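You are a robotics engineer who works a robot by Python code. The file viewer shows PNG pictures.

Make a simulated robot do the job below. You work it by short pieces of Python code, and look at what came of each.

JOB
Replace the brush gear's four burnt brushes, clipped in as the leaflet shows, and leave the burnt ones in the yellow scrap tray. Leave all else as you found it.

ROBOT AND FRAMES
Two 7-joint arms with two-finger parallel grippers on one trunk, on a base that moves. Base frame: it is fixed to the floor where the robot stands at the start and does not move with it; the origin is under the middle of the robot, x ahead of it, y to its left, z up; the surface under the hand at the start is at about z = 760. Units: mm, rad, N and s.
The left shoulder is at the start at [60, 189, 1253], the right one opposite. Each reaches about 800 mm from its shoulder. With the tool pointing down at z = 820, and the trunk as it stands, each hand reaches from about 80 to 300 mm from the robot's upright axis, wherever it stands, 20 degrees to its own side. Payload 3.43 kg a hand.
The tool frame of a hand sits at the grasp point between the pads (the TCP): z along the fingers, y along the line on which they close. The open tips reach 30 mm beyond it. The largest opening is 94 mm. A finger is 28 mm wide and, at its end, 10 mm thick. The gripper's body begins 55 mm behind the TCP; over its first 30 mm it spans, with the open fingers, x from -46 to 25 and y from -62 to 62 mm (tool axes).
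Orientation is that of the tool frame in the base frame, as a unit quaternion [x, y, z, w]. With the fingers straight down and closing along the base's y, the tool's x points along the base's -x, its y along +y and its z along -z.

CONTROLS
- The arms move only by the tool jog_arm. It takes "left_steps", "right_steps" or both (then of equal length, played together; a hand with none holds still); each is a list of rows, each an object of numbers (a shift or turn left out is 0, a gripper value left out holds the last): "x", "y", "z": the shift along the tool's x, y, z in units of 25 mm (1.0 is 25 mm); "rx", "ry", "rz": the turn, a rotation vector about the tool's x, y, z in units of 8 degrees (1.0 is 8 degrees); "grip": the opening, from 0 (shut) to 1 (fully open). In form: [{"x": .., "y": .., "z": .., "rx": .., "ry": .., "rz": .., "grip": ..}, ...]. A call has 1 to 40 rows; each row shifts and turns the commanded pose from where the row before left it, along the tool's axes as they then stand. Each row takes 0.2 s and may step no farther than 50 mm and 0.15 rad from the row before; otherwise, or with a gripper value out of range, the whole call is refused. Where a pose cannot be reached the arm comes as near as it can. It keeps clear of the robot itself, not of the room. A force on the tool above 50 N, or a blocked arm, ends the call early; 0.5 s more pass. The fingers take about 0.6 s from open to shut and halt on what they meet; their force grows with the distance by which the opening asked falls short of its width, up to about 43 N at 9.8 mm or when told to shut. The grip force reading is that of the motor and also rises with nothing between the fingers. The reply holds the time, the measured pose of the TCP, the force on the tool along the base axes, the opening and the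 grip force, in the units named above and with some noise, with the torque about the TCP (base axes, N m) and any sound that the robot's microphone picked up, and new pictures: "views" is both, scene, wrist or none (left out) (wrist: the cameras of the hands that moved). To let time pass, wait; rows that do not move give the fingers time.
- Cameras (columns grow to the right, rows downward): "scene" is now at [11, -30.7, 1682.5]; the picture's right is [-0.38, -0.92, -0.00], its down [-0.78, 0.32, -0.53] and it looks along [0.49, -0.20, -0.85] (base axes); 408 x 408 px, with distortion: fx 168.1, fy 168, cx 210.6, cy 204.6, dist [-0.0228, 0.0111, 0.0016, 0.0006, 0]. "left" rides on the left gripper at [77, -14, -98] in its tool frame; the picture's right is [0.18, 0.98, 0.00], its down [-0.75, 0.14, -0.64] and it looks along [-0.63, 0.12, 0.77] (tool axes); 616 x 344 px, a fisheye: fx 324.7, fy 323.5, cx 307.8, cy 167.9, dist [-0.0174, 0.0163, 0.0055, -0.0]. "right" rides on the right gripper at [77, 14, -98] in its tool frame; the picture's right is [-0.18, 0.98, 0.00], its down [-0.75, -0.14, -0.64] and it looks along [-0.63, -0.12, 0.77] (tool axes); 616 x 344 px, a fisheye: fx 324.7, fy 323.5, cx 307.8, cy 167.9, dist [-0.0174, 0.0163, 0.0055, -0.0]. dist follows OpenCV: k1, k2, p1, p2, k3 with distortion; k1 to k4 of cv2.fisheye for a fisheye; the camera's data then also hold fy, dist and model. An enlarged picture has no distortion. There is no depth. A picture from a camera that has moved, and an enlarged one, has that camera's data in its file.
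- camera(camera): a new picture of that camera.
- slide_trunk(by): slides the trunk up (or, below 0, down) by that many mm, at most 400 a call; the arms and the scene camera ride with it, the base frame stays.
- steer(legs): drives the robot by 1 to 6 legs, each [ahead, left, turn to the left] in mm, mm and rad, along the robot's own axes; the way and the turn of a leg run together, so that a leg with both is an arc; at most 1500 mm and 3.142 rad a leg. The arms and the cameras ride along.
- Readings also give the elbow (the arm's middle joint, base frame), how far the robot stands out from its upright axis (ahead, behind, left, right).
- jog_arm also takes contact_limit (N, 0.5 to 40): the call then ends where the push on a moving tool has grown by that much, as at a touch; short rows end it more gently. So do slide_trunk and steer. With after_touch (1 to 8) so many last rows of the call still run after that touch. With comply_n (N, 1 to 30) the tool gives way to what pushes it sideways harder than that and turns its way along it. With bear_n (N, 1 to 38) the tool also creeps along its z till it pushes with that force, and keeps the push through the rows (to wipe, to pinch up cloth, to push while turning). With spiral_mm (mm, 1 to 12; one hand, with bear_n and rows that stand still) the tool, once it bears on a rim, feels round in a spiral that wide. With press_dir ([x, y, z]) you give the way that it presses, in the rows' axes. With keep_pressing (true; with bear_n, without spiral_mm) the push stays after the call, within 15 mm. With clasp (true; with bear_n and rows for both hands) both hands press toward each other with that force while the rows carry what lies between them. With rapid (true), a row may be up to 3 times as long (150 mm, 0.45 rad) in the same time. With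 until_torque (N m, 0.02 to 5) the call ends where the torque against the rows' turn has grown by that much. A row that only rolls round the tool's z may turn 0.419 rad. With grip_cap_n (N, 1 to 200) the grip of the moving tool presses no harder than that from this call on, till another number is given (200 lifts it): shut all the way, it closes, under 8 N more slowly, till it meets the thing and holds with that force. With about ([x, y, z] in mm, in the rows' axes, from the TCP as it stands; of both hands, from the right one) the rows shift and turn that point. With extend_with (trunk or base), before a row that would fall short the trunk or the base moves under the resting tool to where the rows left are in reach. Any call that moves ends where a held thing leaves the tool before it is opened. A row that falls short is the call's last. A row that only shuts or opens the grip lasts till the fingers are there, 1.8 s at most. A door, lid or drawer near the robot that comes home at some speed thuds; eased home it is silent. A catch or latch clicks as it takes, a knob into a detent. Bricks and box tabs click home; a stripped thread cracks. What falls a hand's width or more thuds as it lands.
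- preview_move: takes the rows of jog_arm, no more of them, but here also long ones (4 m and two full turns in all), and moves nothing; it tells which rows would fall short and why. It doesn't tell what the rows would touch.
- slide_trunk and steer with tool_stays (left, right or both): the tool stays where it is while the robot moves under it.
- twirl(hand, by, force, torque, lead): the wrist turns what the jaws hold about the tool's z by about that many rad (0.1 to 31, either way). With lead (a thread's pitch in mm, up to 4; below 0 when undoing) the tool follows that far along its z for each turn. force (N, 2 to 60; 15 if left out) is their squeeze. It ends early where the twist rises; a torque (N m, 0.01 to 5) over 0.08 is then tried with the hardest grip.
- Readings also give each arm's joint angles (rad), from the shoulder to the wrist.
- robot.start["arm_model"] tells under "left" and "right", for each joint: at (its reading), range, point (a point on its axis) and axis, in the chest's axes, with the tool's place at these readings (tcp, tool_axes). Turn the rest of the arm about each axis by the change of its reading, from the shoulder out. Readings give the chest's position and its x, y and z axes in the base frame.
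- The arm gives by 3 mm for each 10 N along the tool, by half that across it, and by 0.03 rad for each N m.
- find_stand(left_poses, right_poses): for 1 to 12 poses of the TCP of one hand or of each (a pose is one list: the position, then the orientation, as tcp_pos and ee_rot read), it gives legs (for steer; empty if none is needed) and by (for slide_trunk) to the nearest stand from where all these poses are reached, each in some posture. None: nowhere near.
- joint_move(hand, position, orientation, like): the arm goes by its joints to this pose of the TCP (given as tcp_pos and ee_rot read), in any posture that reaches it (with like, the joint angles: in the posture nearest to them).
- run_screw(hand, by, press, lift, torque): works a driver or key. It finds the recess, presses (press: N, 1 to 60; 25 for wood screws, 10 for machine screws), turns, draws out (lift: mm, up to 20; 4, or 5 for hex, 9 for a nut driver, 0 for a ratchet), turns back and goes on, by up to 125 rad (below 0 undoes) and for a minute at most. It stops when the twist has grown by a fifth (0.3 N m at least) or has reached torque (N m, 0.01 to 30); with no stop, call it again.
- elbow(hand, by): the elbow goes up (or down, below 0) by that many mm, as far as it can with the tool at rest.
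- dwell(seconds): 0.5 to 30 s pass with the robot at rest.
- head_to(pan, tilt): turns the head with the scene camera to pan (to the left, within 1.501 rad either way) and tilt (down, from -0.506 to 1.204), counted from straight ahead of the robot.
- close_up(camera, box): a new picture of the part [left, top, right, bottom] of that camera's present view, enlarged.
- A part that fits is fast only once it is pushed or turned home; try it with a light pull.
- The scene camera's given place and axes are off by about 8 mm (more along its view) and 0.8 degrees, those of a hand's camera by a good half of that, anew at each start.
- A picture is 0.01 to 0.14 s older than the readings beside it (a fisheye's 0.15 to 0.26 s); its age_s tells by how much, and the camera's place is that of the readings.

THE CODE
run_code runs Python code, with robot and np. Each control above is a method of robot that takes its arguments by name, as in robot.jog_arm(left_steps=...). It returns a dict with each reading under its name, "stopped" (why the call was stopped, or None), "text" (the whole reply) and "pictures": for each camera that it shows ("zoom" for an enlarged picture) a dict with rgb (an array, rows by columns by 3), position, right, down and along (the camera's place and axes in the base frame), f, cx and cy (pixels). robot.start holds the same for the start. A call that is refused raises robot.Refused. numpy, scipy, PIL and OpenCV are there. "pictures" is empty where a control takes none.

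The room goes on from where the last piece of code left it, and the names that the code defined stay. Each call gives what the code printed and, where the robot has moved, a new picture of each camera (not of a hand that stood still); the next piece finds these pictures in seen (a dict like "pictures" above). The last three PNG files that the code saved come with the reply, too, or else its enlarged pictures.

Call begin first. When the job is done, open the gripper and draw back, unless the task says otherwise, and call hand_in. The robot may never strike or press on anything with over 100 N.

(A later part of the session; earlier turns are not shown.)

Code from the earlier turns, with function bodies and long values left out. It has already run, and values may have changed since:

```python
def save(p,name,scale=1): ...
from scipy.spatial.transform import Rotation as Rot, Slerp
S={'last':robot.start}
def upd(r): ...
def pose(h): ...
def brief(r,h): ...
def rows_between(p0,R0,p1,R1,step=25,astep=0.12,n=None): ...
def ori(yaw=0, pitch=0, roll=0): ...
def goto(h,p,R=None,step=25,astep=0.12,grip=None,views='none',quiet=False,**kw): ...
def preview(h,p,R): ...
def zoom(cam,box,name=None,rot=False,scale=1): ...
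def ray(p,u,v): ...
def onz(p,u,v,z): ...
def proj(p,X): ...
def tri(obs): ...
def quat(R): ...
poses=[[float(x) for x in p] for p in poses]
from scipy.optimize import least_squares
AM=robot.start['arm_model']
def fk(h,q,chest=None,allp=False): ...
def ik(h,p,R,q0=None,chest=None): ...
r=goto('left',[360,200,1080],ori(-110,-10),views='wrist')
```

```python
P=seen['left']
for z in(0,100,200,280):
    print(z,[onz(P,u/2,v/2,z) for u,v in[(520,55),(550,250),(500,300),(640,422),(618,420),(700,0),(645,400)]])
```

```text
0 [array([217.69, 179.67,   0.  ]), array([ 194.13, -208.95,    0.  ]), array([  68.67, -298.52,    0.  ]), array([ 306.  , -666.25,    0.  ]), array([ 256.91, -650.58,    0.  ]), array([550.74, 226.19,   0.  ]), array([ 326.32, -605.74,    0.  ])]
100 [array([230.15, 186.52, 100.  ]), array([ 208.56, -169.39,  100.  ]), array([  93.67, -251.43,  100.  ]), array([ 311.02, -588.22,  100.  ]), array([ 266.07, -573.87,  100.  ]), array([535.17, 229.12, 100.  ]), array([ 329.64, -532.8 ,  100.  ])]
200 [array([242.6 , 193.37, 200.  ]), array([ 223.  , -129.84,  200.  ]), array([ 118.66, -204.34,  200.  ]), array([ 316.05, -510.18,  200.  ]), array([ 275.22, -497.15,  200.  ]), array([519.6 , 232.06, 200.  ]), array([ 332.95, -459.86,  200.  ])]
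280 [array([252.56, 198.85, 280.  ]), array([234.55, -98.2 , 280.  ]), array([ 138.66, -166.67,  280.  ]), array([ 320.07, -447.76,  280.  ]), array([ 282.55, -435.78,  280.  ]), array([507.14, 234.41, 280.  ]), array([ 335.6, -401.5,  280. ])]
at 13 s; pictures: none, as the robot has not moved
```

```python
r=goto('left',[320,220,1130],ori(0,0))
r=upd(robot.steer(legs=[[80,-10,0]])); print(r['text'])
r=upd(robot.slide_trunk(by=-100)); print(r['text'])
r=upd(robot.head_to(pan=-0.5,tilt=1.05))
```

```text
t 17.0 left pos [321.3, 219.8, 1132.2] q [-0.003, 1.0, 0.0, -0.002] F [-0.6, -0.3, -0.2] T [-0.04, 0.01, -0.01] w 93.8 ff 0.0 stop None
t: 18.5
left_tcp_pos: [404.7, 209.1, 1131.0]
left_ee_rot: [-0.001, 1.0, -0.001, -0.004]
left_contact_force: [0.1, -0.9, -0.8]
left_wrist_torque: [0.0, 0.07, 0.0]
left_grip_width: 93.8
left_finger_force: 0.1
left_joint angles: [0.119, -0.031, 0.45, 2.168, 0.003, 0.559, -0.12]
left_elbow: [230.0, 192.1, 1549.3]
right_tcp_pos: [384.4, -393.4, 1064.6]
right_ee_rot: [0.0, 1.0, 0.001, -0.003]
right_contact_force: [-0.2, 0.1, -0.6]
right_wrist_torque: [-0.02, 0.0, 0.01]
right_grip_width: 94.1
right_finger_force: 0.0
right_joint angles: [0.679, 0.023, 0.862, 1.752, 0.0, 0.506, -0.679]
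right_elbow: [257.1, -290.5, 1492.6]
trunk travel left (down, up): [-832.0, 158.0]
robot x, y, heading: [80.1, -10.6, 0.006]
stands out: [372.0, 240.0, 281.0, 446.0]
chest position: [84.2, -11.0, 1259.6]
chest axes: [[1.0, 0.0, -0.0032], [0.0, 1.0, 0.0007], [0.0032, -0.0007, 1.0]]
head pan, tilt: [0.002, 1.201]
t: 20.3
left_tcp_pos: [400.3, 208.8, 1033.0]
left_ee_rot: [-0.001, 1.0, 0.0, -0.001]
left_contact_force: [-0.3, -0.1, -1.5]
left_wrist_torque: [-0.01, 0.02, 0.01]
left_grip_width: 93.8
left_finger_force: 0.2
left_joint angles: [0.119, -0.033, 0.45, 2.168, 0.003, 0.559, -0.119]
left_elbow: [227.6, 191.9, 1449.6]
right_tcp_pos: [380.5, -392.8, 966.7]
right_ee_rot: [0.0, 1.0, 0.002, -0.001]
right_contact_force: [-0.4, 0.6, -0.5]
right_wrist_torque: [-0.04, -0.01, -0.01]
right_grip_width: 94.1
right_finger_force: 0.0
right_joint angles: [0.679, 0.019, 0.867, 1.751, 0.0, 0.504, -0.679]
right_elbow: [257.4, -292.9, 1392.6]
trunk travel left (down, up): [-732.0, 258.0]
robot x, y, heading: [79.8, -10.5, 0.006]
stands out: [368.0, 240.0, 281.0, 445.0]
chest position: [81.0, -11.8, 1159.7]
chest axes: [[1.0, 0.0, -0.0005], [0.0, 1.0, 0.0004], [0.0005, -0.0004, 1.0]]
head pan, tilt: [0.002, 1.201]
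at 22 s; pictures: scene, right, left
```

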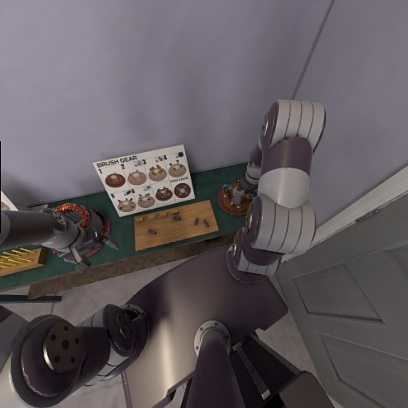

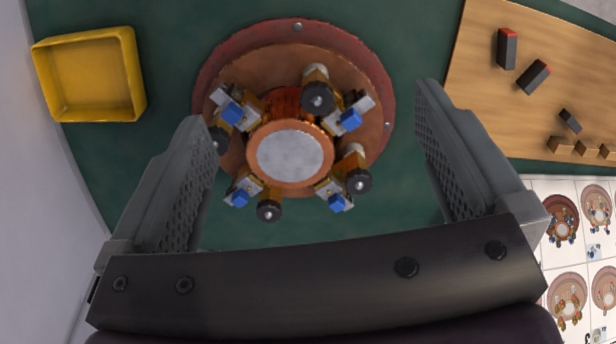

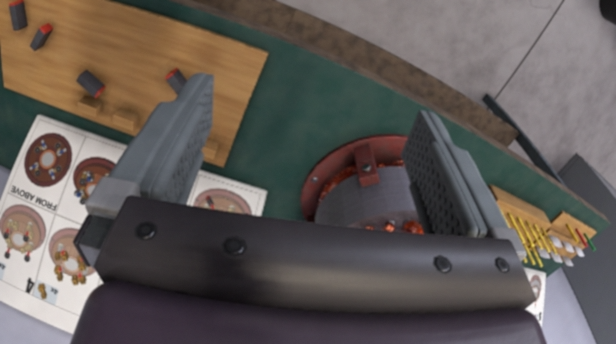

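```python
VIEWS={}
def snap(name,box,cam='right',scale=1,out=None):
    z=zoom(cam,box,out,scale=scale)
    z=dict(z); z['tcp']=pose(cam) if cam!='scene' else None
    VIEWS[name]=z; return z
z=snap('g0',[190,50,390,230],out='a.png',scale=1.6)
print({k:v for k,v in z.items() if k!='rgb'},z['rgb'].shape)
P=seen['right']
C=onz(P,290,156,830);print(C)
for u,v in[(231,113),(351,121),(337,203),(239,198)]:
    X=onz(P,u,v,845);print(X,np.degrees(np.arctan2(*(X-C)[[1,0]])),np.linalg.norm((X-C)[:2]))
```

```text
{'position': array([ 304.6, -379.7, 1064.7]), 'right': array([0.18, 0.98, 0.  ]), 'down': array([ 0.75, -0.14,  0.64]), 'along': array([ 0.63, -0.12, -0.77]), 'f': 916.1, 'cx': 366.5, 'cy': 398.5, 'age_s': 0.227, 'tcp': (array([ 380.8, -392.9,  966.2]), Rotation.from_matrix(array([[-1.,  0., -0.],
                            [-0.,  1.,  0.],
                            [ 0.,  0., -1.]])))} (616, 616, 3)
[ 479.92 -428.46  830.  ]
[ 417.46 -462.08  845.  ] -151.7117419281726 70.93357984770431
[ 443.14 -370.07  845.  ] 122.20345072694991 69.01270889440985
[ 533.97 -393.11  845.  ] 33.189819691137096 64.58141488902905
[ 509.74 -485.72  845.  ] -62.486186813039254 64.55920412211675
at 22 s; pictures: a.png
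```

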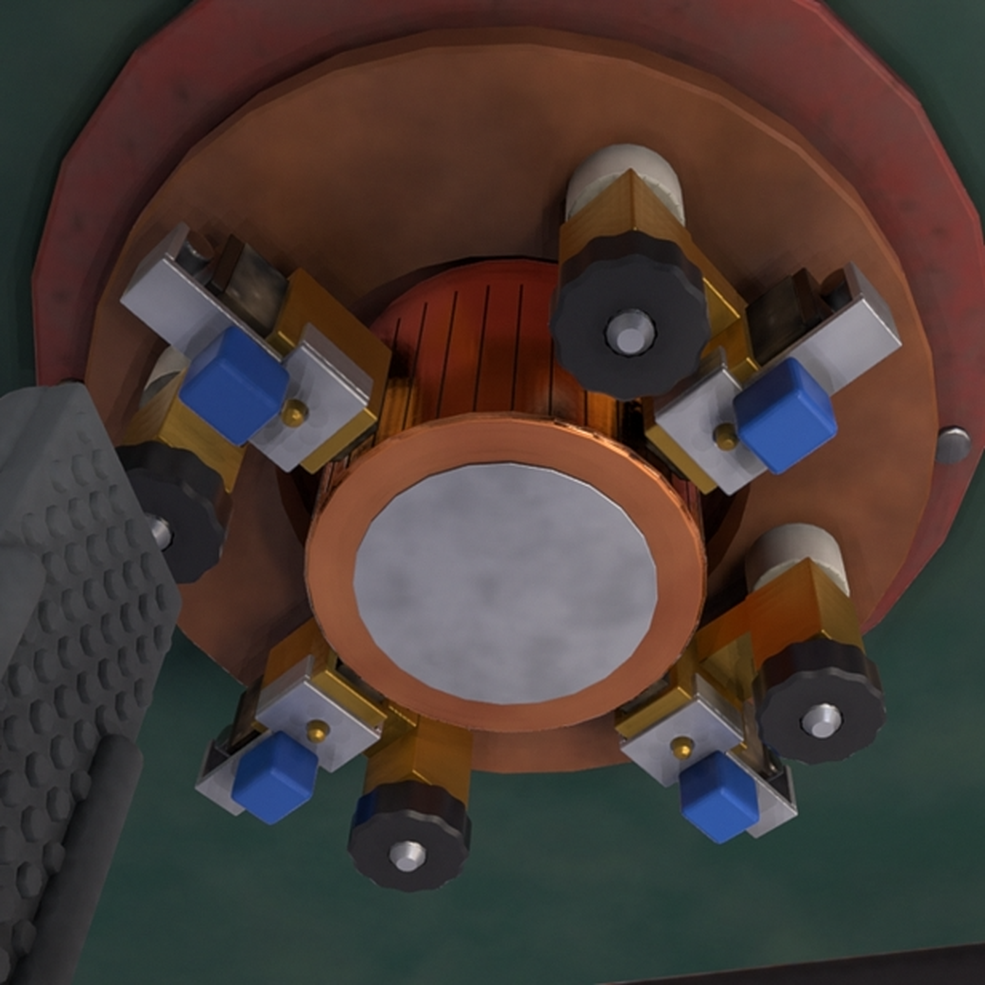

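```python
C=np.array([479,-428,0.])
PHI={'A':-150,'B':120,'C':30,'D':-60}
YAW={'A':30,'B':-60,'C':-150,'D':120}
def er(k): a=np.radians(PHI[k]);return np.array([np.cos(a),np.sin(a),0])
def et(k): a=np.radians(PHI[k]);return np.array([-np.sin(a),np.cos(a),0])
def hp(k,r,t,z): return C*[1,1,0]+er(k)*r+et(k)*t+np.array([0,0,z])
def settle(h='right',s=0.6):
    return upd(robot.dwell(seconds=s))
def boxaround(cam,X,half):
    p=robot.camera(camera=cam)['pictures'][cam]
    u,v=proj(p,X)[0]
    W,H=p['rgb'].shape[1],p['rgb'].shape[0]
    l=min(max(0,u-half),W-2*half);t=min(max(0,v-half),H-2*half)
    return [l,t,l+2*half,t+2*half]
def look(name,X,half=52,cam='right',out=None,scale=1.5):
    return snap(name,boxaround(cam,X,half),cam,scale,out)
r=goto('right',hp('A',80,0,910),ori(YAW['A']));settle()
look('A_all',hp('A',0,0,830),115,out='a.png')
look('A_z',hp('A',65,0,825),55,out='b.png')
```

```text
t 23.8 right pos [411.0, -469.0, 911.1] q [-0.259, 0.966, -0.002, 0.0] F [0.0, -0.7, -0.1] T [-0.05, -0.01, 0.0] w 94.1 ff 0.0 stop None
at 24 s; pictures: scene, right, a.png, b.png
```

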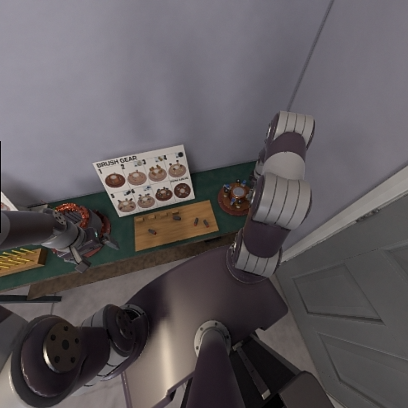

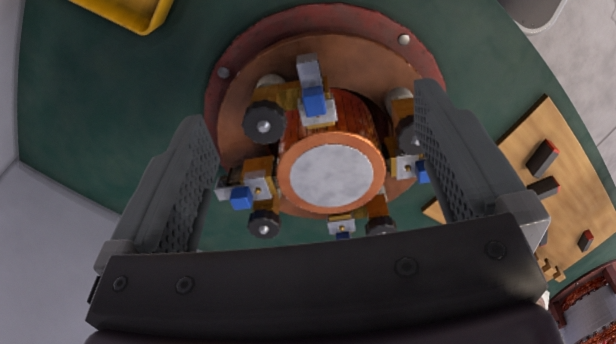

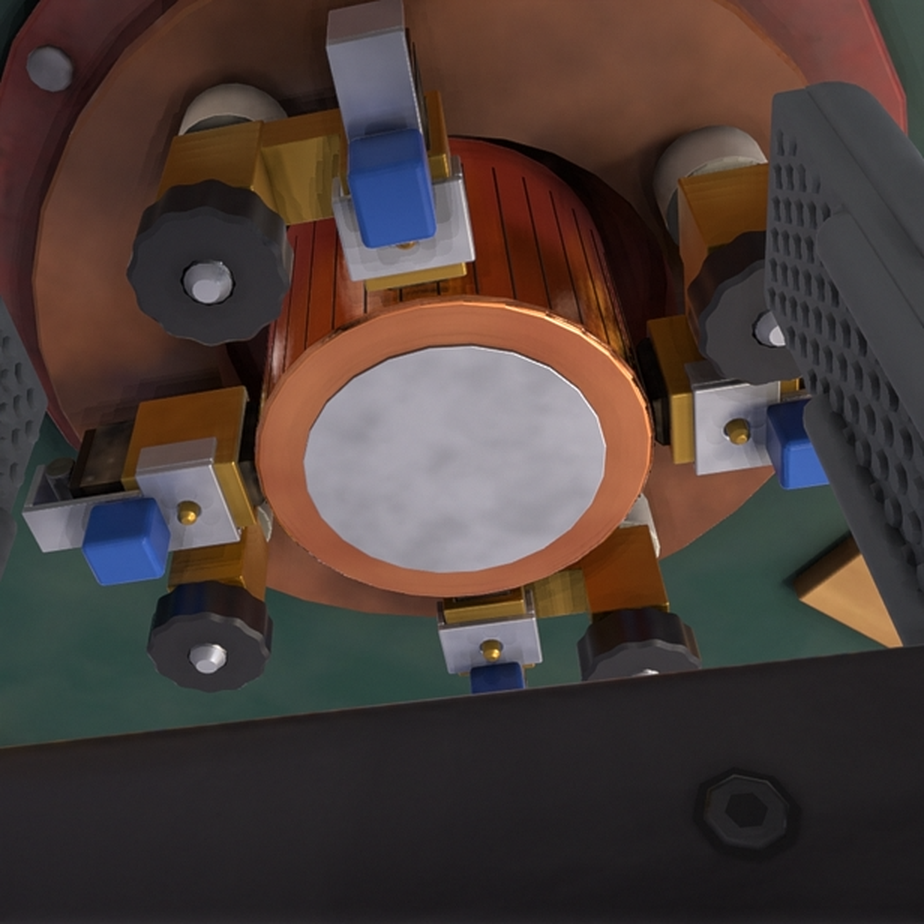

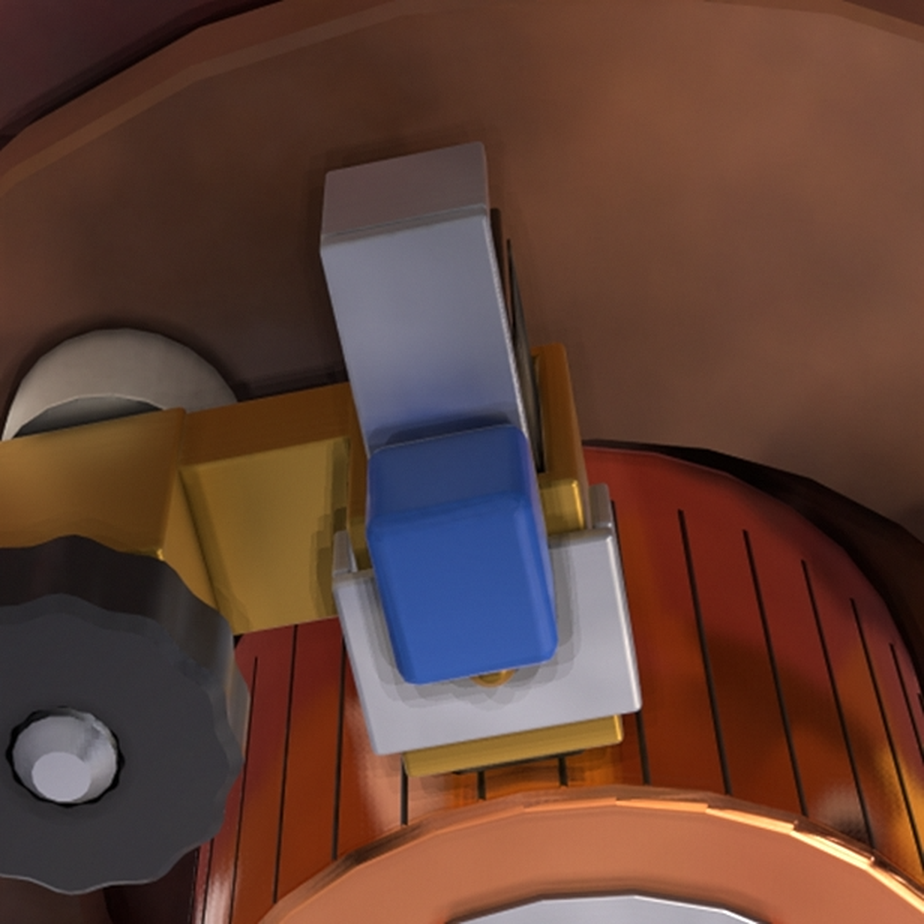

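```python
def curyaw(h='right'):
    p,R=pose(h); y=R.apply([0,1,0]); a=np.degrees(np.arctan2(-y[0],y[1]))
    q=S['last'][h+'_joint angles']
    est=np.degrees(-q[6]-q[0]) if h=='right' else np.degrees(q[6]+q[0])
    return a+360*np.round((est-a)/360)
def travel(p,yaw,pitch=0,h='right',step=30,grip=None,views='none',quiet=False):
    # straight line with the yaw unwound through the joint's range
    p0,R0=pose(h);y0=curyaw(h);p=np.array(p,float)
    k=int(np.ceil(abs(yaw-y0)/80)) or 1
    rows=[];pa,Ra=p0,R0
    for i in range(1,k+1):
        pb=p0+(p-p0)*i/k;Rb=ori(y0+(yaw-y0)*i/k,pitch*i/k)
        rows+=rows_between(pa,Ra,pb,Rb,step,0.14);pa,Ra=pb,Rb
    if grip is not None: rows[0]['grip']=grip
    while rows:
        r=upd(robot.jog_arm(**{h+'_steps':rows[:40]},views=views));rows=rows[40:]
        if r['stopped']:break
    if not quiet: brief(r,h)
    return r
print(curyaw())
travel(hp('D',70,0,915),YAW['D']);settle();print(S['last']['right_joint angles'])
look('D_all',hp('A',0,0,835),115,out='a.png')
travel(hp('B',70,0,915),YAW['B']);settle();print(S['last']['right_joint angles'])
look('B_all',hp('A',0,0,835),115,out='b.png')
travel(hp('C',70,0,915),YAW['C']);settle();print(S['last']['right_joint angles'])
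look('C_all',hp('A',0,0,835),115,out='c.png')
```

```text
30.017941979857127
t 27.4 right pos [513.1, -488.9, 914.0] q [0.866, -0.5, -0.002, 0.0] F [-0.8, 0.0, 0.9] T [0.0, 0.03, -0.01] w 94.1 ff 0.1 stop None
[0.661, 0.677, 0.609, 1.105, 0.002, 0.752, -2.754]
t 33.2 right pos [444.0, -367.8, 914.8] q [0.502, 0.865, 0.0, 0.002] F [-0.2, -0.1, 1.0] T [0.01, 0.01, 0.02] w 94.1 ff 0.1 stop None
[0.506, 0.271, 0.841, 1.595, 0.005, 0.429, 0.536]
t 36.6 right pos [538.7, -391.2, 915.0] q [0.967, 0.255, -0.001, 0.0] F [-0.2, 0.2, -0.4] T [0.02, 0.0, -0.01] w 94.1 ff 0.1 stop None
[0.449, 0.581, 0.649, 1.25, -0.002, 0.661, 2.173]
at 37 s; pictures: scene, right, a.png, b.png, c.png
```

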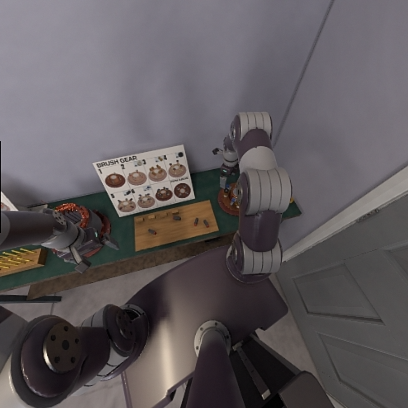

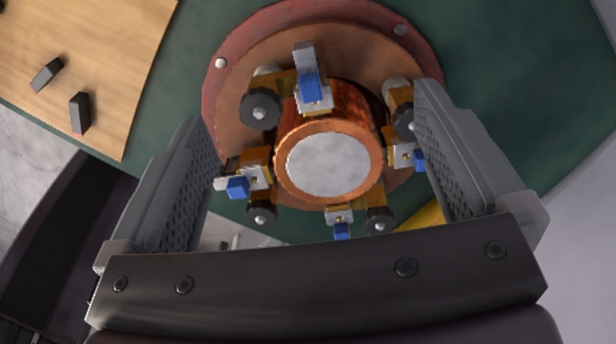

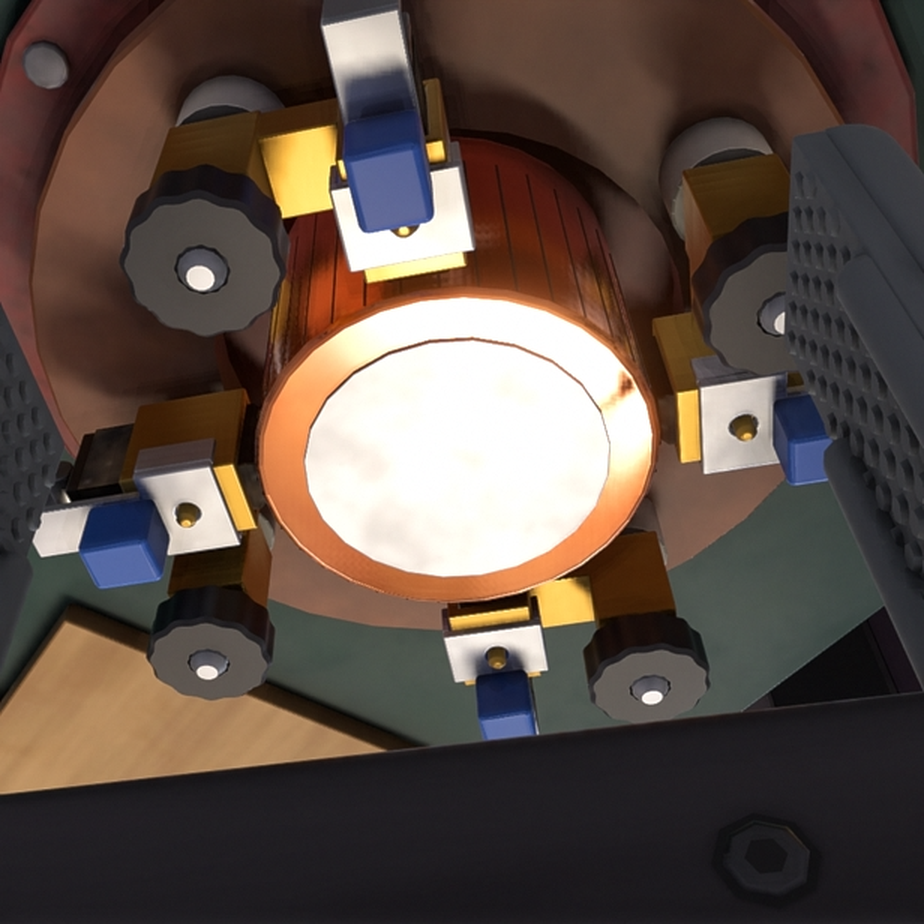

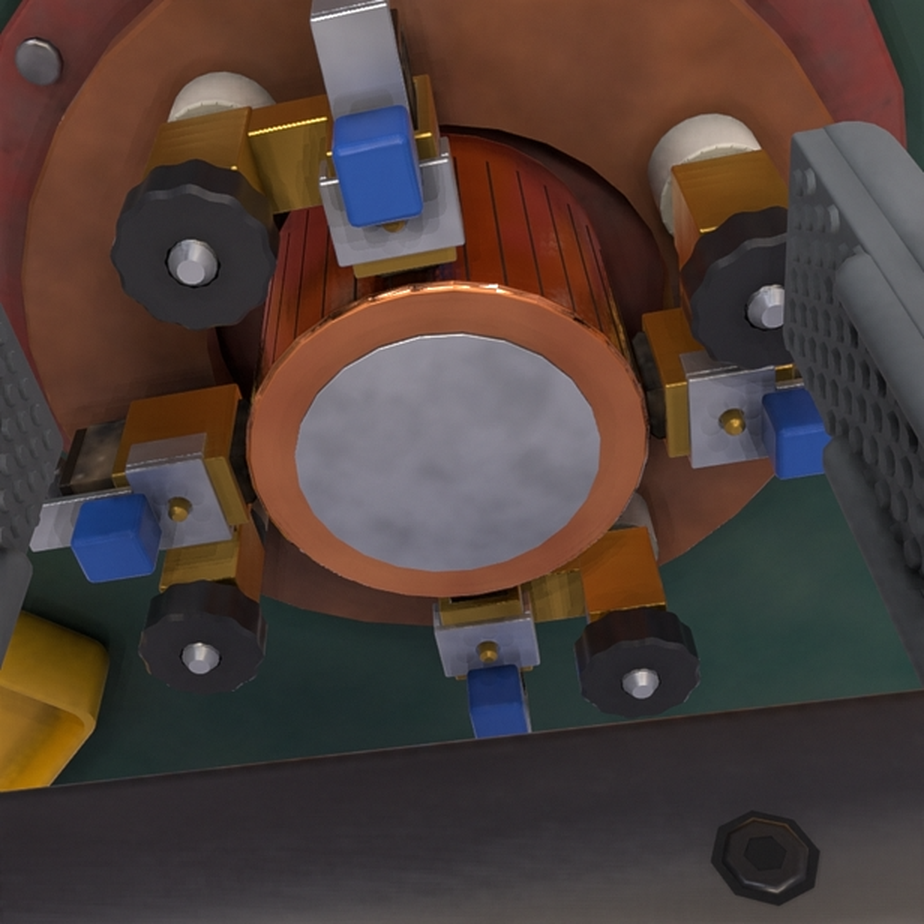

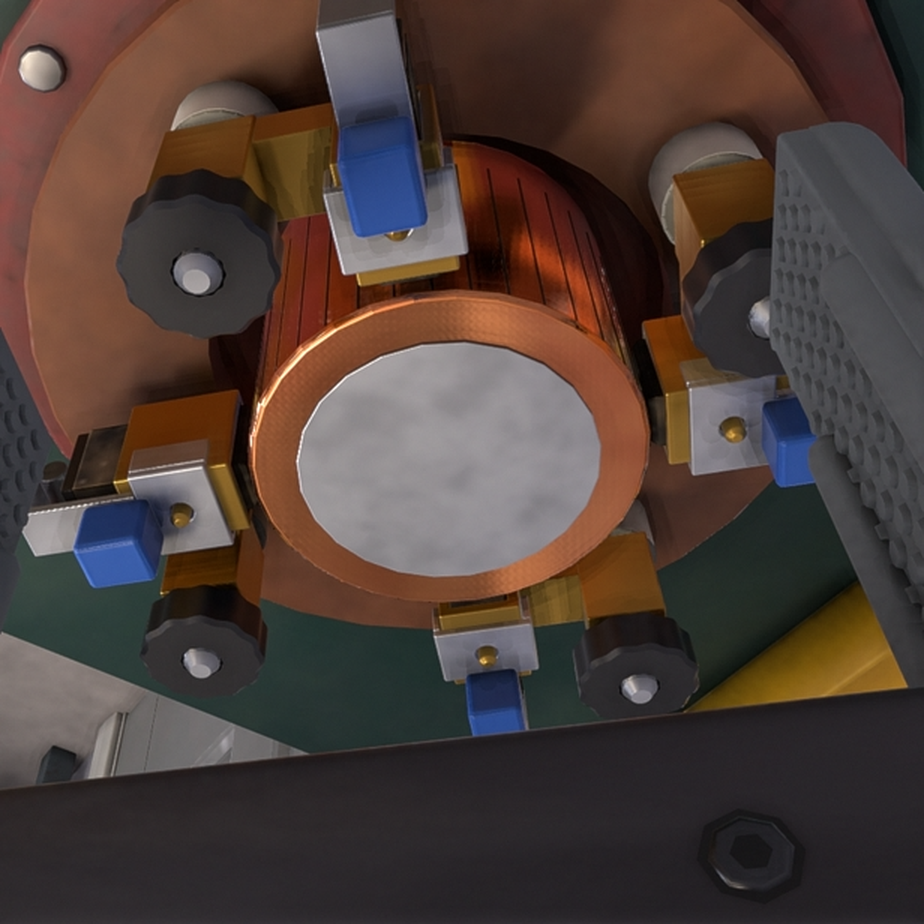

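```python
travel(hp('A',0,0,930),-20,pitch=-25);settle();print(S['last']['right_joint angles'])
look('top',hp('A',0,0,835),115,out='a.png')
travel(hp('A',130,0,900),YAW['A'],pitch=35);settle();print(S['last']['right_joint angles'])
look('lowA',hp('A',0,0,825),110,out='b.png')
look('lowA_z',hp('D',65,0,825),52,out='c.png')
```

```text
t 40.6 right pos [496.4, -417.7, 923.7] q [0.468, 0.87, 0.058, -0.142] F [0.5, 0.1, 0.8] T [0.05, 0.01, -0.01] w 94.1 ff 0.0 stop None
[0.595, 0.876, 0.211, 1.386, 0.106, 0.965, 0.319]
t 44.3 right pos [363.3, -490.8, 900.3] q [-0.25, 0.92, 0.079, 0.29] F [0.3, -0.1, -0.3] T [-0.01, 0.0, 0.01] w 94.1 ff 0.1 stop None
[1.239, 0.307, 1.258, 1.054, 0.841, 0.855, -2.438]
at 45 s; pictures: scene, right, a.png, b.png, c.png
```

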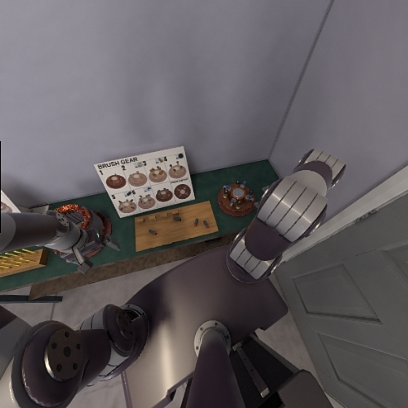

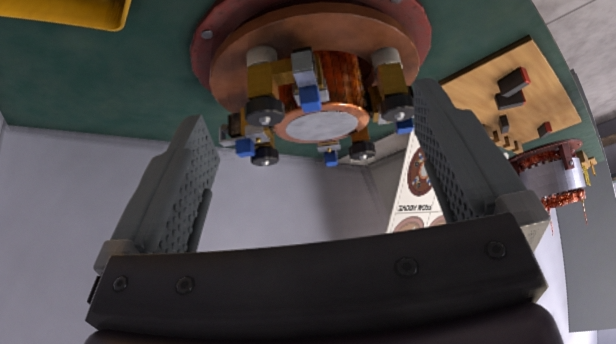

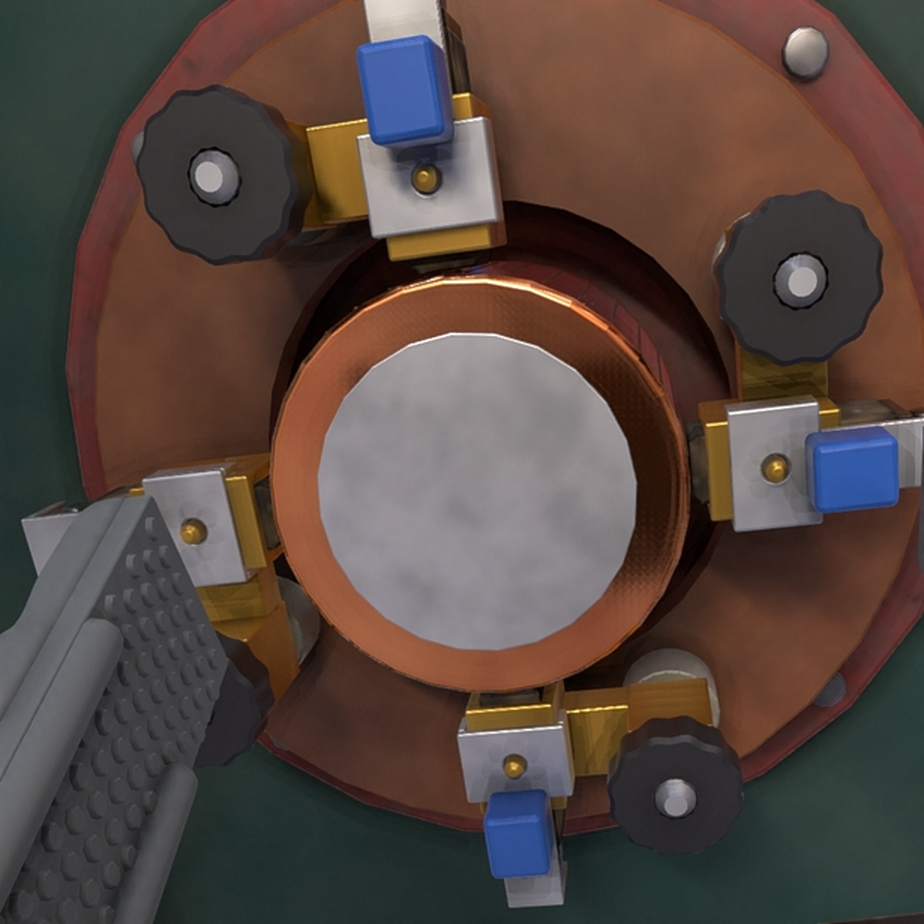

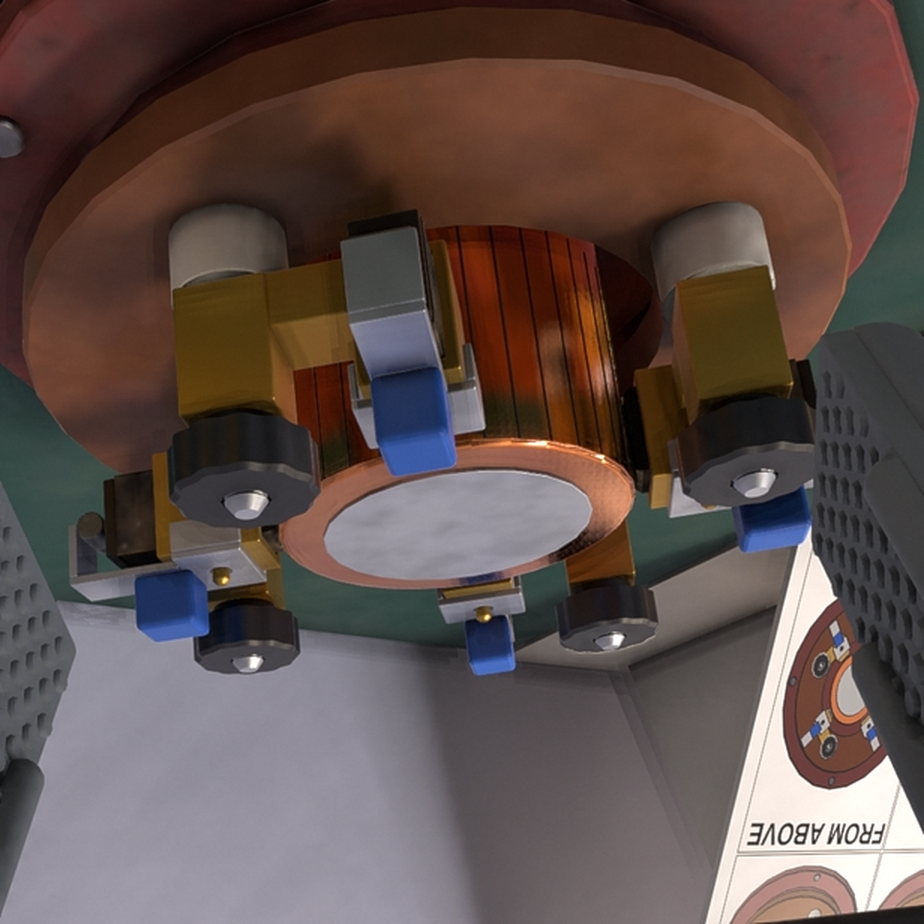

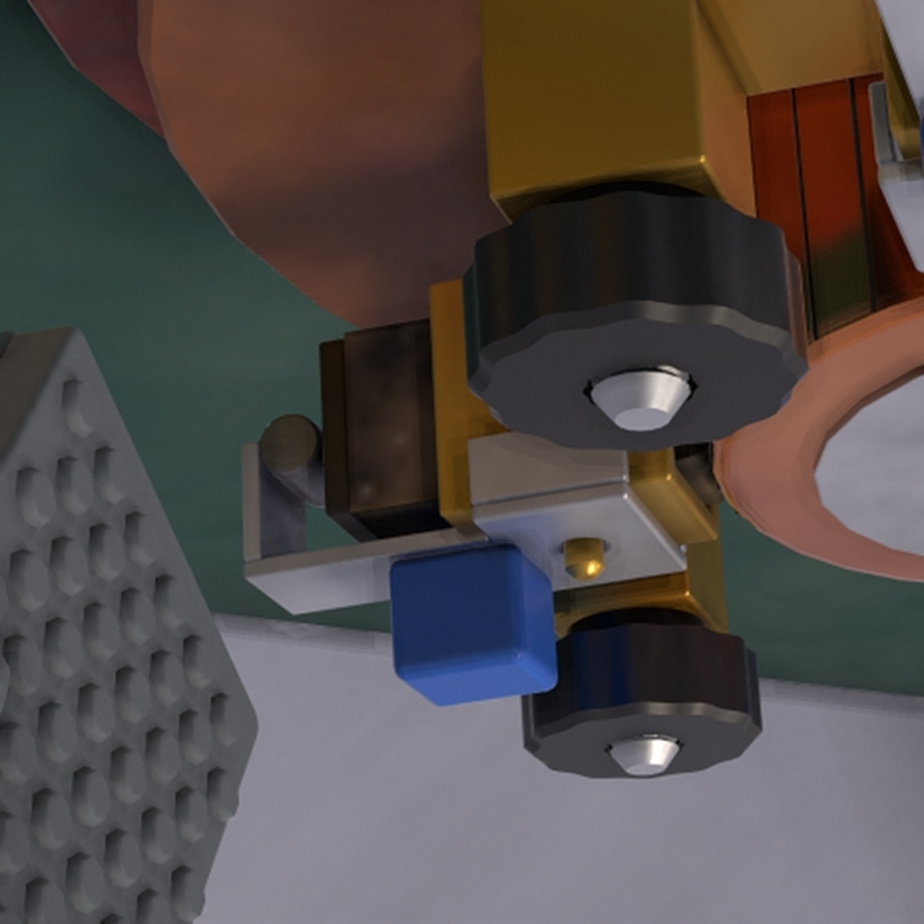

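```python
OBS={
'A_all':(1.5,dict(sA=(208,289),sD=(207,661),pD=(188,514),pB=(738,432),pC=(491,650))),
'D_all':(1.5,dict(sD=(200,277),sC=(207,671),sB=(652,697),pC=(185,517),pA=(745,429),pB=(497,659))),
'B_all':(1.5,dict(sB=(190,270),sA=(200,661),sD=(642,688),sC=(772,314),pA=(178,510),pC=(734,423),pD=(488,653))),
'C_all':(1.5,dict(sC=(195,281),sB=(201,668),sA=(640,693),pB=(180,517),pD=(734,431),pA=(487,658))),
'top':(1.5,dict(sB=(209,176),sC=(802,282),sD=(676,803),pB=(425,178),pC=(776,468),pD=(515,768),pA=(192,532))),
'lowA':(1.5,dict(sA=(244,512),sB=(755,490),sC=(612,644),sD=(249,667),pD=(221,576),pC=(484,614))),
'lowA_z':(1.5,dict(sA=(640,418),sD=(645,766),pD=(585,563))),
'A_z':(1.5,dict(sA=(60,777))),
'g0':(1.6,dict(sB=(630,340),sC=(822,724),sD=(407,861),pA=(294,413),pB=(727,437),pC=(682,748),pD=(317,733))),
}
def camM(p):
    M=np.stack([p['right'],p['down'],p['along']],1).astype(float)
    return Rot.from_matrix(M)
def corr(p,d):
    R=camM(p);q=dict(p)
    q['position']=np.array(p['position'],float)+R.apply(d[:3])
    M=(R*Rot.from_rotvec(d[3:6])).as_matrix()
    q['right'],q['down'],q['along']=M[:,0],M[:,1],M[:,2]
    return q
def und(uv,s): return (np.array(uv,float)+0.5)/s-0.5
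def bundle(OBS,verbose=True):
    names=sorted({k for v in OBS.values() for k in v[1]});vs=list(OBS)
    X0=[tri([(VIEWS[v],*und(OBS[v][1][n],OBS[v][0])) for v in vs if n in OBS[v][1]])[0] for n in names]
    x0=np.r_[np.zeros(6),np.ravel(X0),np.zeros(6*len(vs))]
    def f(x,det=False):
        res=[];D={}
        for j,v in enumerate(vs):
            e=x[6+3*len(names)+6*j:][:6]
            p=corr(corr(VIEWS[v],e),x[:6])
            for n,uv in OBS[v][1].items():
                i=names.index(n);d=proj(p,x[6+3*i:9+3*i])[0]-und(uv,OBS[v][0]);res+=list(d/0.8);D[v,n]=d
            res+=list(e[:3]/0.4)+list(e[3:]/0.0015)
        res+=list(x[:3]/4)+list(x[3:6]/0.008)
        return D if det else np.array(res)
    s=least_squares(f,x0,x_scale='jac')
    cov=np.linalg.inv(s.jac.T@s.jac)
    if verbose:
        print('cost',s.cost,len(s.fun),'cam',s.x[:3],np.degrees(s.x[3:6]),'sd',np.sqrt(np.diag(cov))[:3],np.degrees(np.sqrt(np.diag(cov))[3:6]))
        print('max res',max((np.abs(d).max(),k) for k,d in f(s.x,True).items()))
        for j,v in enumerate(vs): e=s.x[6+3*len(names)+6*j:][:6];print(v,e[:3],e[3:]*1000)
    return s.x[:6],{n:s.x[6+3*i:9+3*i] for i,n in enumerate(names)}
DR,PT=bundle(OBS)
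for n,X in PT.items():print(n,X)
Cs=np.mean([PT['s'+k] for k in'ABCD'],0);Cp=np.mean([PT['p'+k] for k in'ABCD'],0);print(Cs,Cp)
for n,X in PT.items():
    d=X-Cp;print(n,np.hypot(*d[:2]).round(2),np.degrees(np.arctan2(d[1],d[0])).round(2))
for v in OBS:
    p=VIEWS[v];P,R=p['tcp'];print(v,R.inv().apply(p['position']-P))
```

```text
cost 19.29497743347288 156 cam [-0.77 -1.76  4.82] [ 0.09  0.11 -0.39] sd [0.73 0.65 1.59] [0.1  0.18 0.17]
max res (np.float64(1.2003881309009046), ('lowA', 'sA'))
A_all [-0.36  0.21 -0.53] [-1.02 -0.5  -0.58]
D_all [-0.   -0.18  0.27] [ 1.05  0.24 -0.41]
B_all [-0.04  0.06 -0.02] [-0.06 -0.45  0.24]
C_all [-0.13 -0.07 -0.19] [ 0.06 -0.55  0.12]
top [0.02 0.22 0.39] [-0.96  0.41 -0.2 ]
lowA [0.45 0.04 0.24] [-0.04  0.25  0.88]
lowA_z [ 0.29 -0.2   0.04] [0.87 0.79 0.13]
A_z [-0.22 -0.06 -0.04] [ 0.17 -0.62 -0.05]
g0 [-0.02 -0.03 -0.12] [-0.02  0.51 -0.37]
pA [ 430.78 -456.36  833.47]
pB [ 449.29 -380.96  833.64]
pC [ 524.82 -399.31  833.67]
pD [ 506.46 -474.78  833.76]
sA [ 444.31 -485.61  845.91]
sB [ 419.92 -394.08  846.28]
sC [ 511.48 -370.03  846.12]
sD [ 535.69 -461.69  846.18]
[ 477.85 -427.85  846.12] [ 477.84 -427.85  833.63]
pA 55.02 -148.79
pB 54.9 121.33
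pC 54.97 31.28
pD 54.97 -58.62
sA 66.78 -120.13
sB 67.05 149.75
sC 66.9 59.81
sD 67.03 -30.32
A_all [ 77.05  14.75 -96.98]
D_all [ 76.65  14.05 -98.64]
B_all [ 78.05  14.66 -98.84]
C_all [ 77.21  15.1  -97.76]
top [ 78.67  13.41 -98.34]
lowA [ 78.08  12.44 -98.5 ]
lowA_z [ 78.08  12.44 -98.5 ]
A_z [ 77.05  14.75 -96.98]
g0 [ 76.4   13.59 -98.29]
at 45 s; pictures: none, as the robot has not moved
```

```python
C=np.array([477.85,-427.85,0.])
PHI={'A':-148.7,'B':121.3,'C':31.3,'D':-58.7}
YAW={'A':31.3,'B':-58.7,'C':-148.7,'D':121.3}
def V(n): return corr(VIEWS[n],DR)
def hc(k,X): d=np.array(X)-C;return np.array([d@er(k),d@et(k),X[2]])
def hit(view,k,uv,s=1.5,r=None,t=None,z=None):
    p=V(view) if isinstance(view,str) else view
    o,d=ray(p,*und(uv,s));o=hc(k,o);d=np.array([d@er(k),d@et(k),d[2]])
    i,val=[(i,v) for i,v in enumerate((r,t,z)) if v is not None][0]
    return o+d*(val-o[i])/d[i]
def trih(obs):
    # obs: (view,holder,uv,scale): uses the fourfold symmetry
    A=np.zeros((3,3));b=np.zeros(3);rs=[]
    for v,k,uv,s in obs:
        o,d=ray(V(v),*und(uv,s));o=hc(k,o);d=np.array([d@er(k),d@et(k),d[2]])
        M=np.eye(3)-np.outer(d,d);A+=M;b+=M@o;rs.append((o,M))
    X=np.linalg.solve(A,b);return X,[round(float(np.linalg.norm(M@(X-o))),2) for o,M in rs]
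print('clip front corner -t',trih([('A_z','A',(640,709),1.5),('lowA_z','D',(627,486),1.5),('top','B',(503,221),1.5),('top','C',(735,530),1.5)]))
print('clip front corner +t',trih([('A_z','A',(374,753),1.5),('lowA_z','D',(686,567),1.5),('top','B',(372,238),1.5),('top','C',(729,404),1.5)]))
print('clip saddle rear -t',trih([('A_z','A',(610,535),1.5),('lowA_z','D',(474,518),1.5),('top','B',(486,118),1.5)]))
print('clip tail -t',trih([('A_z','A',(488,214),1.5),('lowA_z','D',(246,574),1.5),('top','D',(563,905),1.5)]))
print('clip tail +t',trih([('A_z','A',(321,248),1.5),('lowA_z','D',(294,614),1.5),('top','D',(509,908),1.5)]))
print('clip tail bottom -t',trih([('A_z','A',(484,142),1.5),('lowA_z','D',(242,445),1.5)]))
print('box outer bottom -t',trih([('A_z','A',(565,343),1.5),('lowA_z','D',(430,285),1.5),('g0','A',(302,268),1.6)]))
print('box outer top -t',trih([('A_z','A',(580,480),1.5),('lowA_z','D',(441,514),1.5)]))
print('box inner top -t',trih([('A_z','A',(622,742),1.5),('lowA_z','D',(672,478),1.5),('top','B',(492,249),1.5)]))
print('box inner top +t',trih([('A_z','A',(410,776),1.5),('top','B',(390,261),1.5),('top','C',(706,421),1.5)]))
for nm,uv in dict(capbot=(320,342),captop=(327,513),cap2bot=(344,338),cap2top=(350,512),boxbot=(429,320),roll=(289,443),rolltop=(289,415),cube1=(391,562),cube2=(515,546),cube3=(394,670),cube4=(519,653),cheekbot1=(469,438),cheekbot2=(627,452)).items():
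    print(nm,hit('lowA_z','D',uv,t=-6 if not nm.startswith('cheek') else -11))
for uv in[(808,444),(897,437),(899,508),(812,511)]: print('cube top C',hit('top','C',uv,z=843))
print('knob',[hit('top','B',uv,z=842) for uv in[(138,175),(292,175)]])
print('comm',[hit('top','B',uv,z=830) for uv in[(272,487),(688,485),(478,277),(480,694)]])
print('comm low',[hit('lowA','A',uv,r=0) for uv in[(323,537),(590,507)]])
```

```text
clip front corner -t (array([ 47.14, -11.18, 831.31]), [0.4, 0.2, 0.52, 0.66])
clip front corner +t (array([ 47.49,  11.3 , 831.69]), [1.05, 0.41, 0.18, 1.21])
clip saddle rear -t (array([ 62.97, -11.25, 832.23]), [0.14, 0.11, 0.09])
clip tail -t (array([ 90.03,  -0.98, 830.13]), [5.95, 1.39, 6.23])
clip tail +t (array([ 87.8 ,  -0.23, 835.02]), [5.44, 1.0, 5.47])
clip tail bottom -t (array([ 88.89,  -6.73, 818.23]), [0.15, 0.15])
box outer bottom -t (array([ 66.77,  -9.52, 805.61]), [0.11, 0.36, 0.43])
box outer top -t (array([ 66.92,  -9.72, 830.53]), [0.05, 0.05])
box inner top -t (array([ 43.24,  -9.23, 830.37]), [0.17, 0.05, 0.19])
box inner top +t (array([ 43.25,   9.  , 829.44]), [0.83, 0.28, 0.64])
capbot [ 80.54  -6.   807.73]
captop [ 80.42  -6.   826.8 ]
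cap2bot [ 77.91  -6.   807.74]
cap2top [ 77.96  -6.   827.09]
boxbot [ 68.65  -6.   807.35]
roll [ 84.26  -6.   818.44]
rolltop [ 84.17  -6.   815.33]
cube1 [ 73.81  -6.   833.19]
cube2 [ 60.76  -6.   833.57]
cube3 [ 73.96  -6.   844.67]
cube4 [ 60.94  -6.   844.88]
cheekbot1 [ 63.24 -11.   823.46]
cheekbot2 [ 47.17 -11.   827.68]
cube top C [ 59.39   6.2  843.  ]
cube top C [ 73.95   5.71 843.  ]
cube top C [ 74.2   -6.44 843.  ]
cube top C [ 59.64  -5.38 843.  ]
knob [array([ 61.69,  45.36, 842.  ]), array([ 58.33,  20.01, 842.  ])]
comm [array([  6.8 ,  38.85, 830.  ]), array([ -1.47, -39.2 , 830.  ]), array([ 38.96,  -5.92, 830.  ]), array([-39.29,   5.48, 830.  ])]
comm low [array([  0.  ,  31.06, 827.95]), array([  0.  , -29.15, 830.89])]
at 45 s; pictures: none, as the robot has not moved
```

```python
def check(h,rows):
    t=robot.preview_move(**{h+'_steps':rows})['text']
    if 'every row is in reach' not in t: print('PREVIEW:',t);return False
    return True
goto('right',hp('A',130,0,940),ori(YAW['A']))
travel([450,-230,900],0);print(S['last']['right_joint angles'])
preview('left',[450,-40,900],ori(-90,45))
preview('left',[450,-40,900],ori(-90,35))
preview('left',[450,-40,900],ori(-90,25))
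```

```text
t 46.6 right pos [368.7, -496.2, 940.1] q [-0.27, 0.963, 0.0, 0.001] F [0.1, 0.3, -0.4] T [0.04, -0.01, 0.02] w 94.1 ff 0.0 stop None
t 49.2 right pos [451.7, -229.9, 901.8] q [0.0, 1.0, -0.003, 0.0] F [0.6, -1.0, 0.3] T [0.0, 0.04, 0.0] w 94.1 ff 0.0 stop None
[0.096, 0.047, 1.19, 1.484, -0.014, 0.419, -0.086]
every row is in reach
every row is in reach
every row is in reach
at 49 s; pictures: scene, right
```

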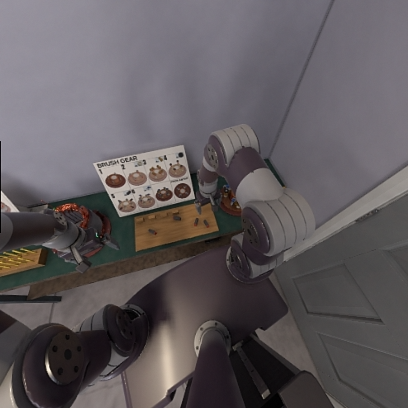

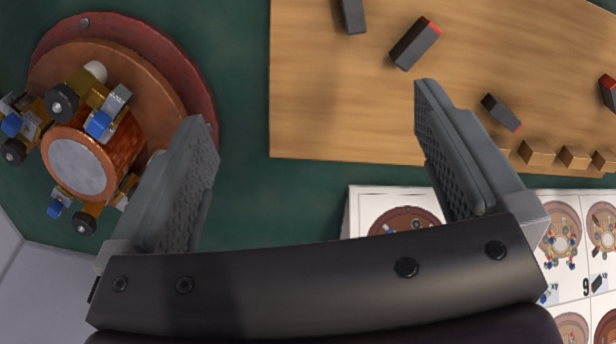

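```python
goto('left',[440,30,1000],ori(-90,40))
goto('left',[440,-40,905],ori(-90,42));settle('left')
print(S['last']['left_joint angles'],S['last']['left_elbow'])
r=upd(robot.jog_arm(right_steps=[{'grip':0.13}],views='none'));settle();brief(S['last'],'right')
look('fingL',pose('right')[0]+[0,0,0],60,cam='left',out='a.png')
look('fingR',pose('right')[0]+[0,0,-10],60,cam='right',out='b.png')
```

```text
t 52.8 left pos [439.2, 29.9, 999.4] q [0.664, 0.665, -0.242, 0.242] F [0.0, 1.0, 0.7] T [0.0, -0.03, -0.01] w 93.8 ff 0.0 stop None
t 54.2 left pos [440.6, -38.9, 904.9] q [0.66, 0.66, -0.255, 0.252] F [0.6, 0.3, 0.3] T [0.0, -0.01, 0.01] w 93.8 ff 0.0 stop None
[-0.262, 0.236, 1.176, 1.436, 1.492, 0.71, -2.693] [333.1, 129.0, 1307.6]
t 56.1 right pos [450.8, -230.3, 900.4] q [-0.001, 1.0, -0.001, -0.001] F [0.2, -0.4, -0.2] T [0.02, 0.0, -0.01] w 12.3 ff 0.1 stop None
at 56 s; pictures: scene, right, left, a.png, b.png
```

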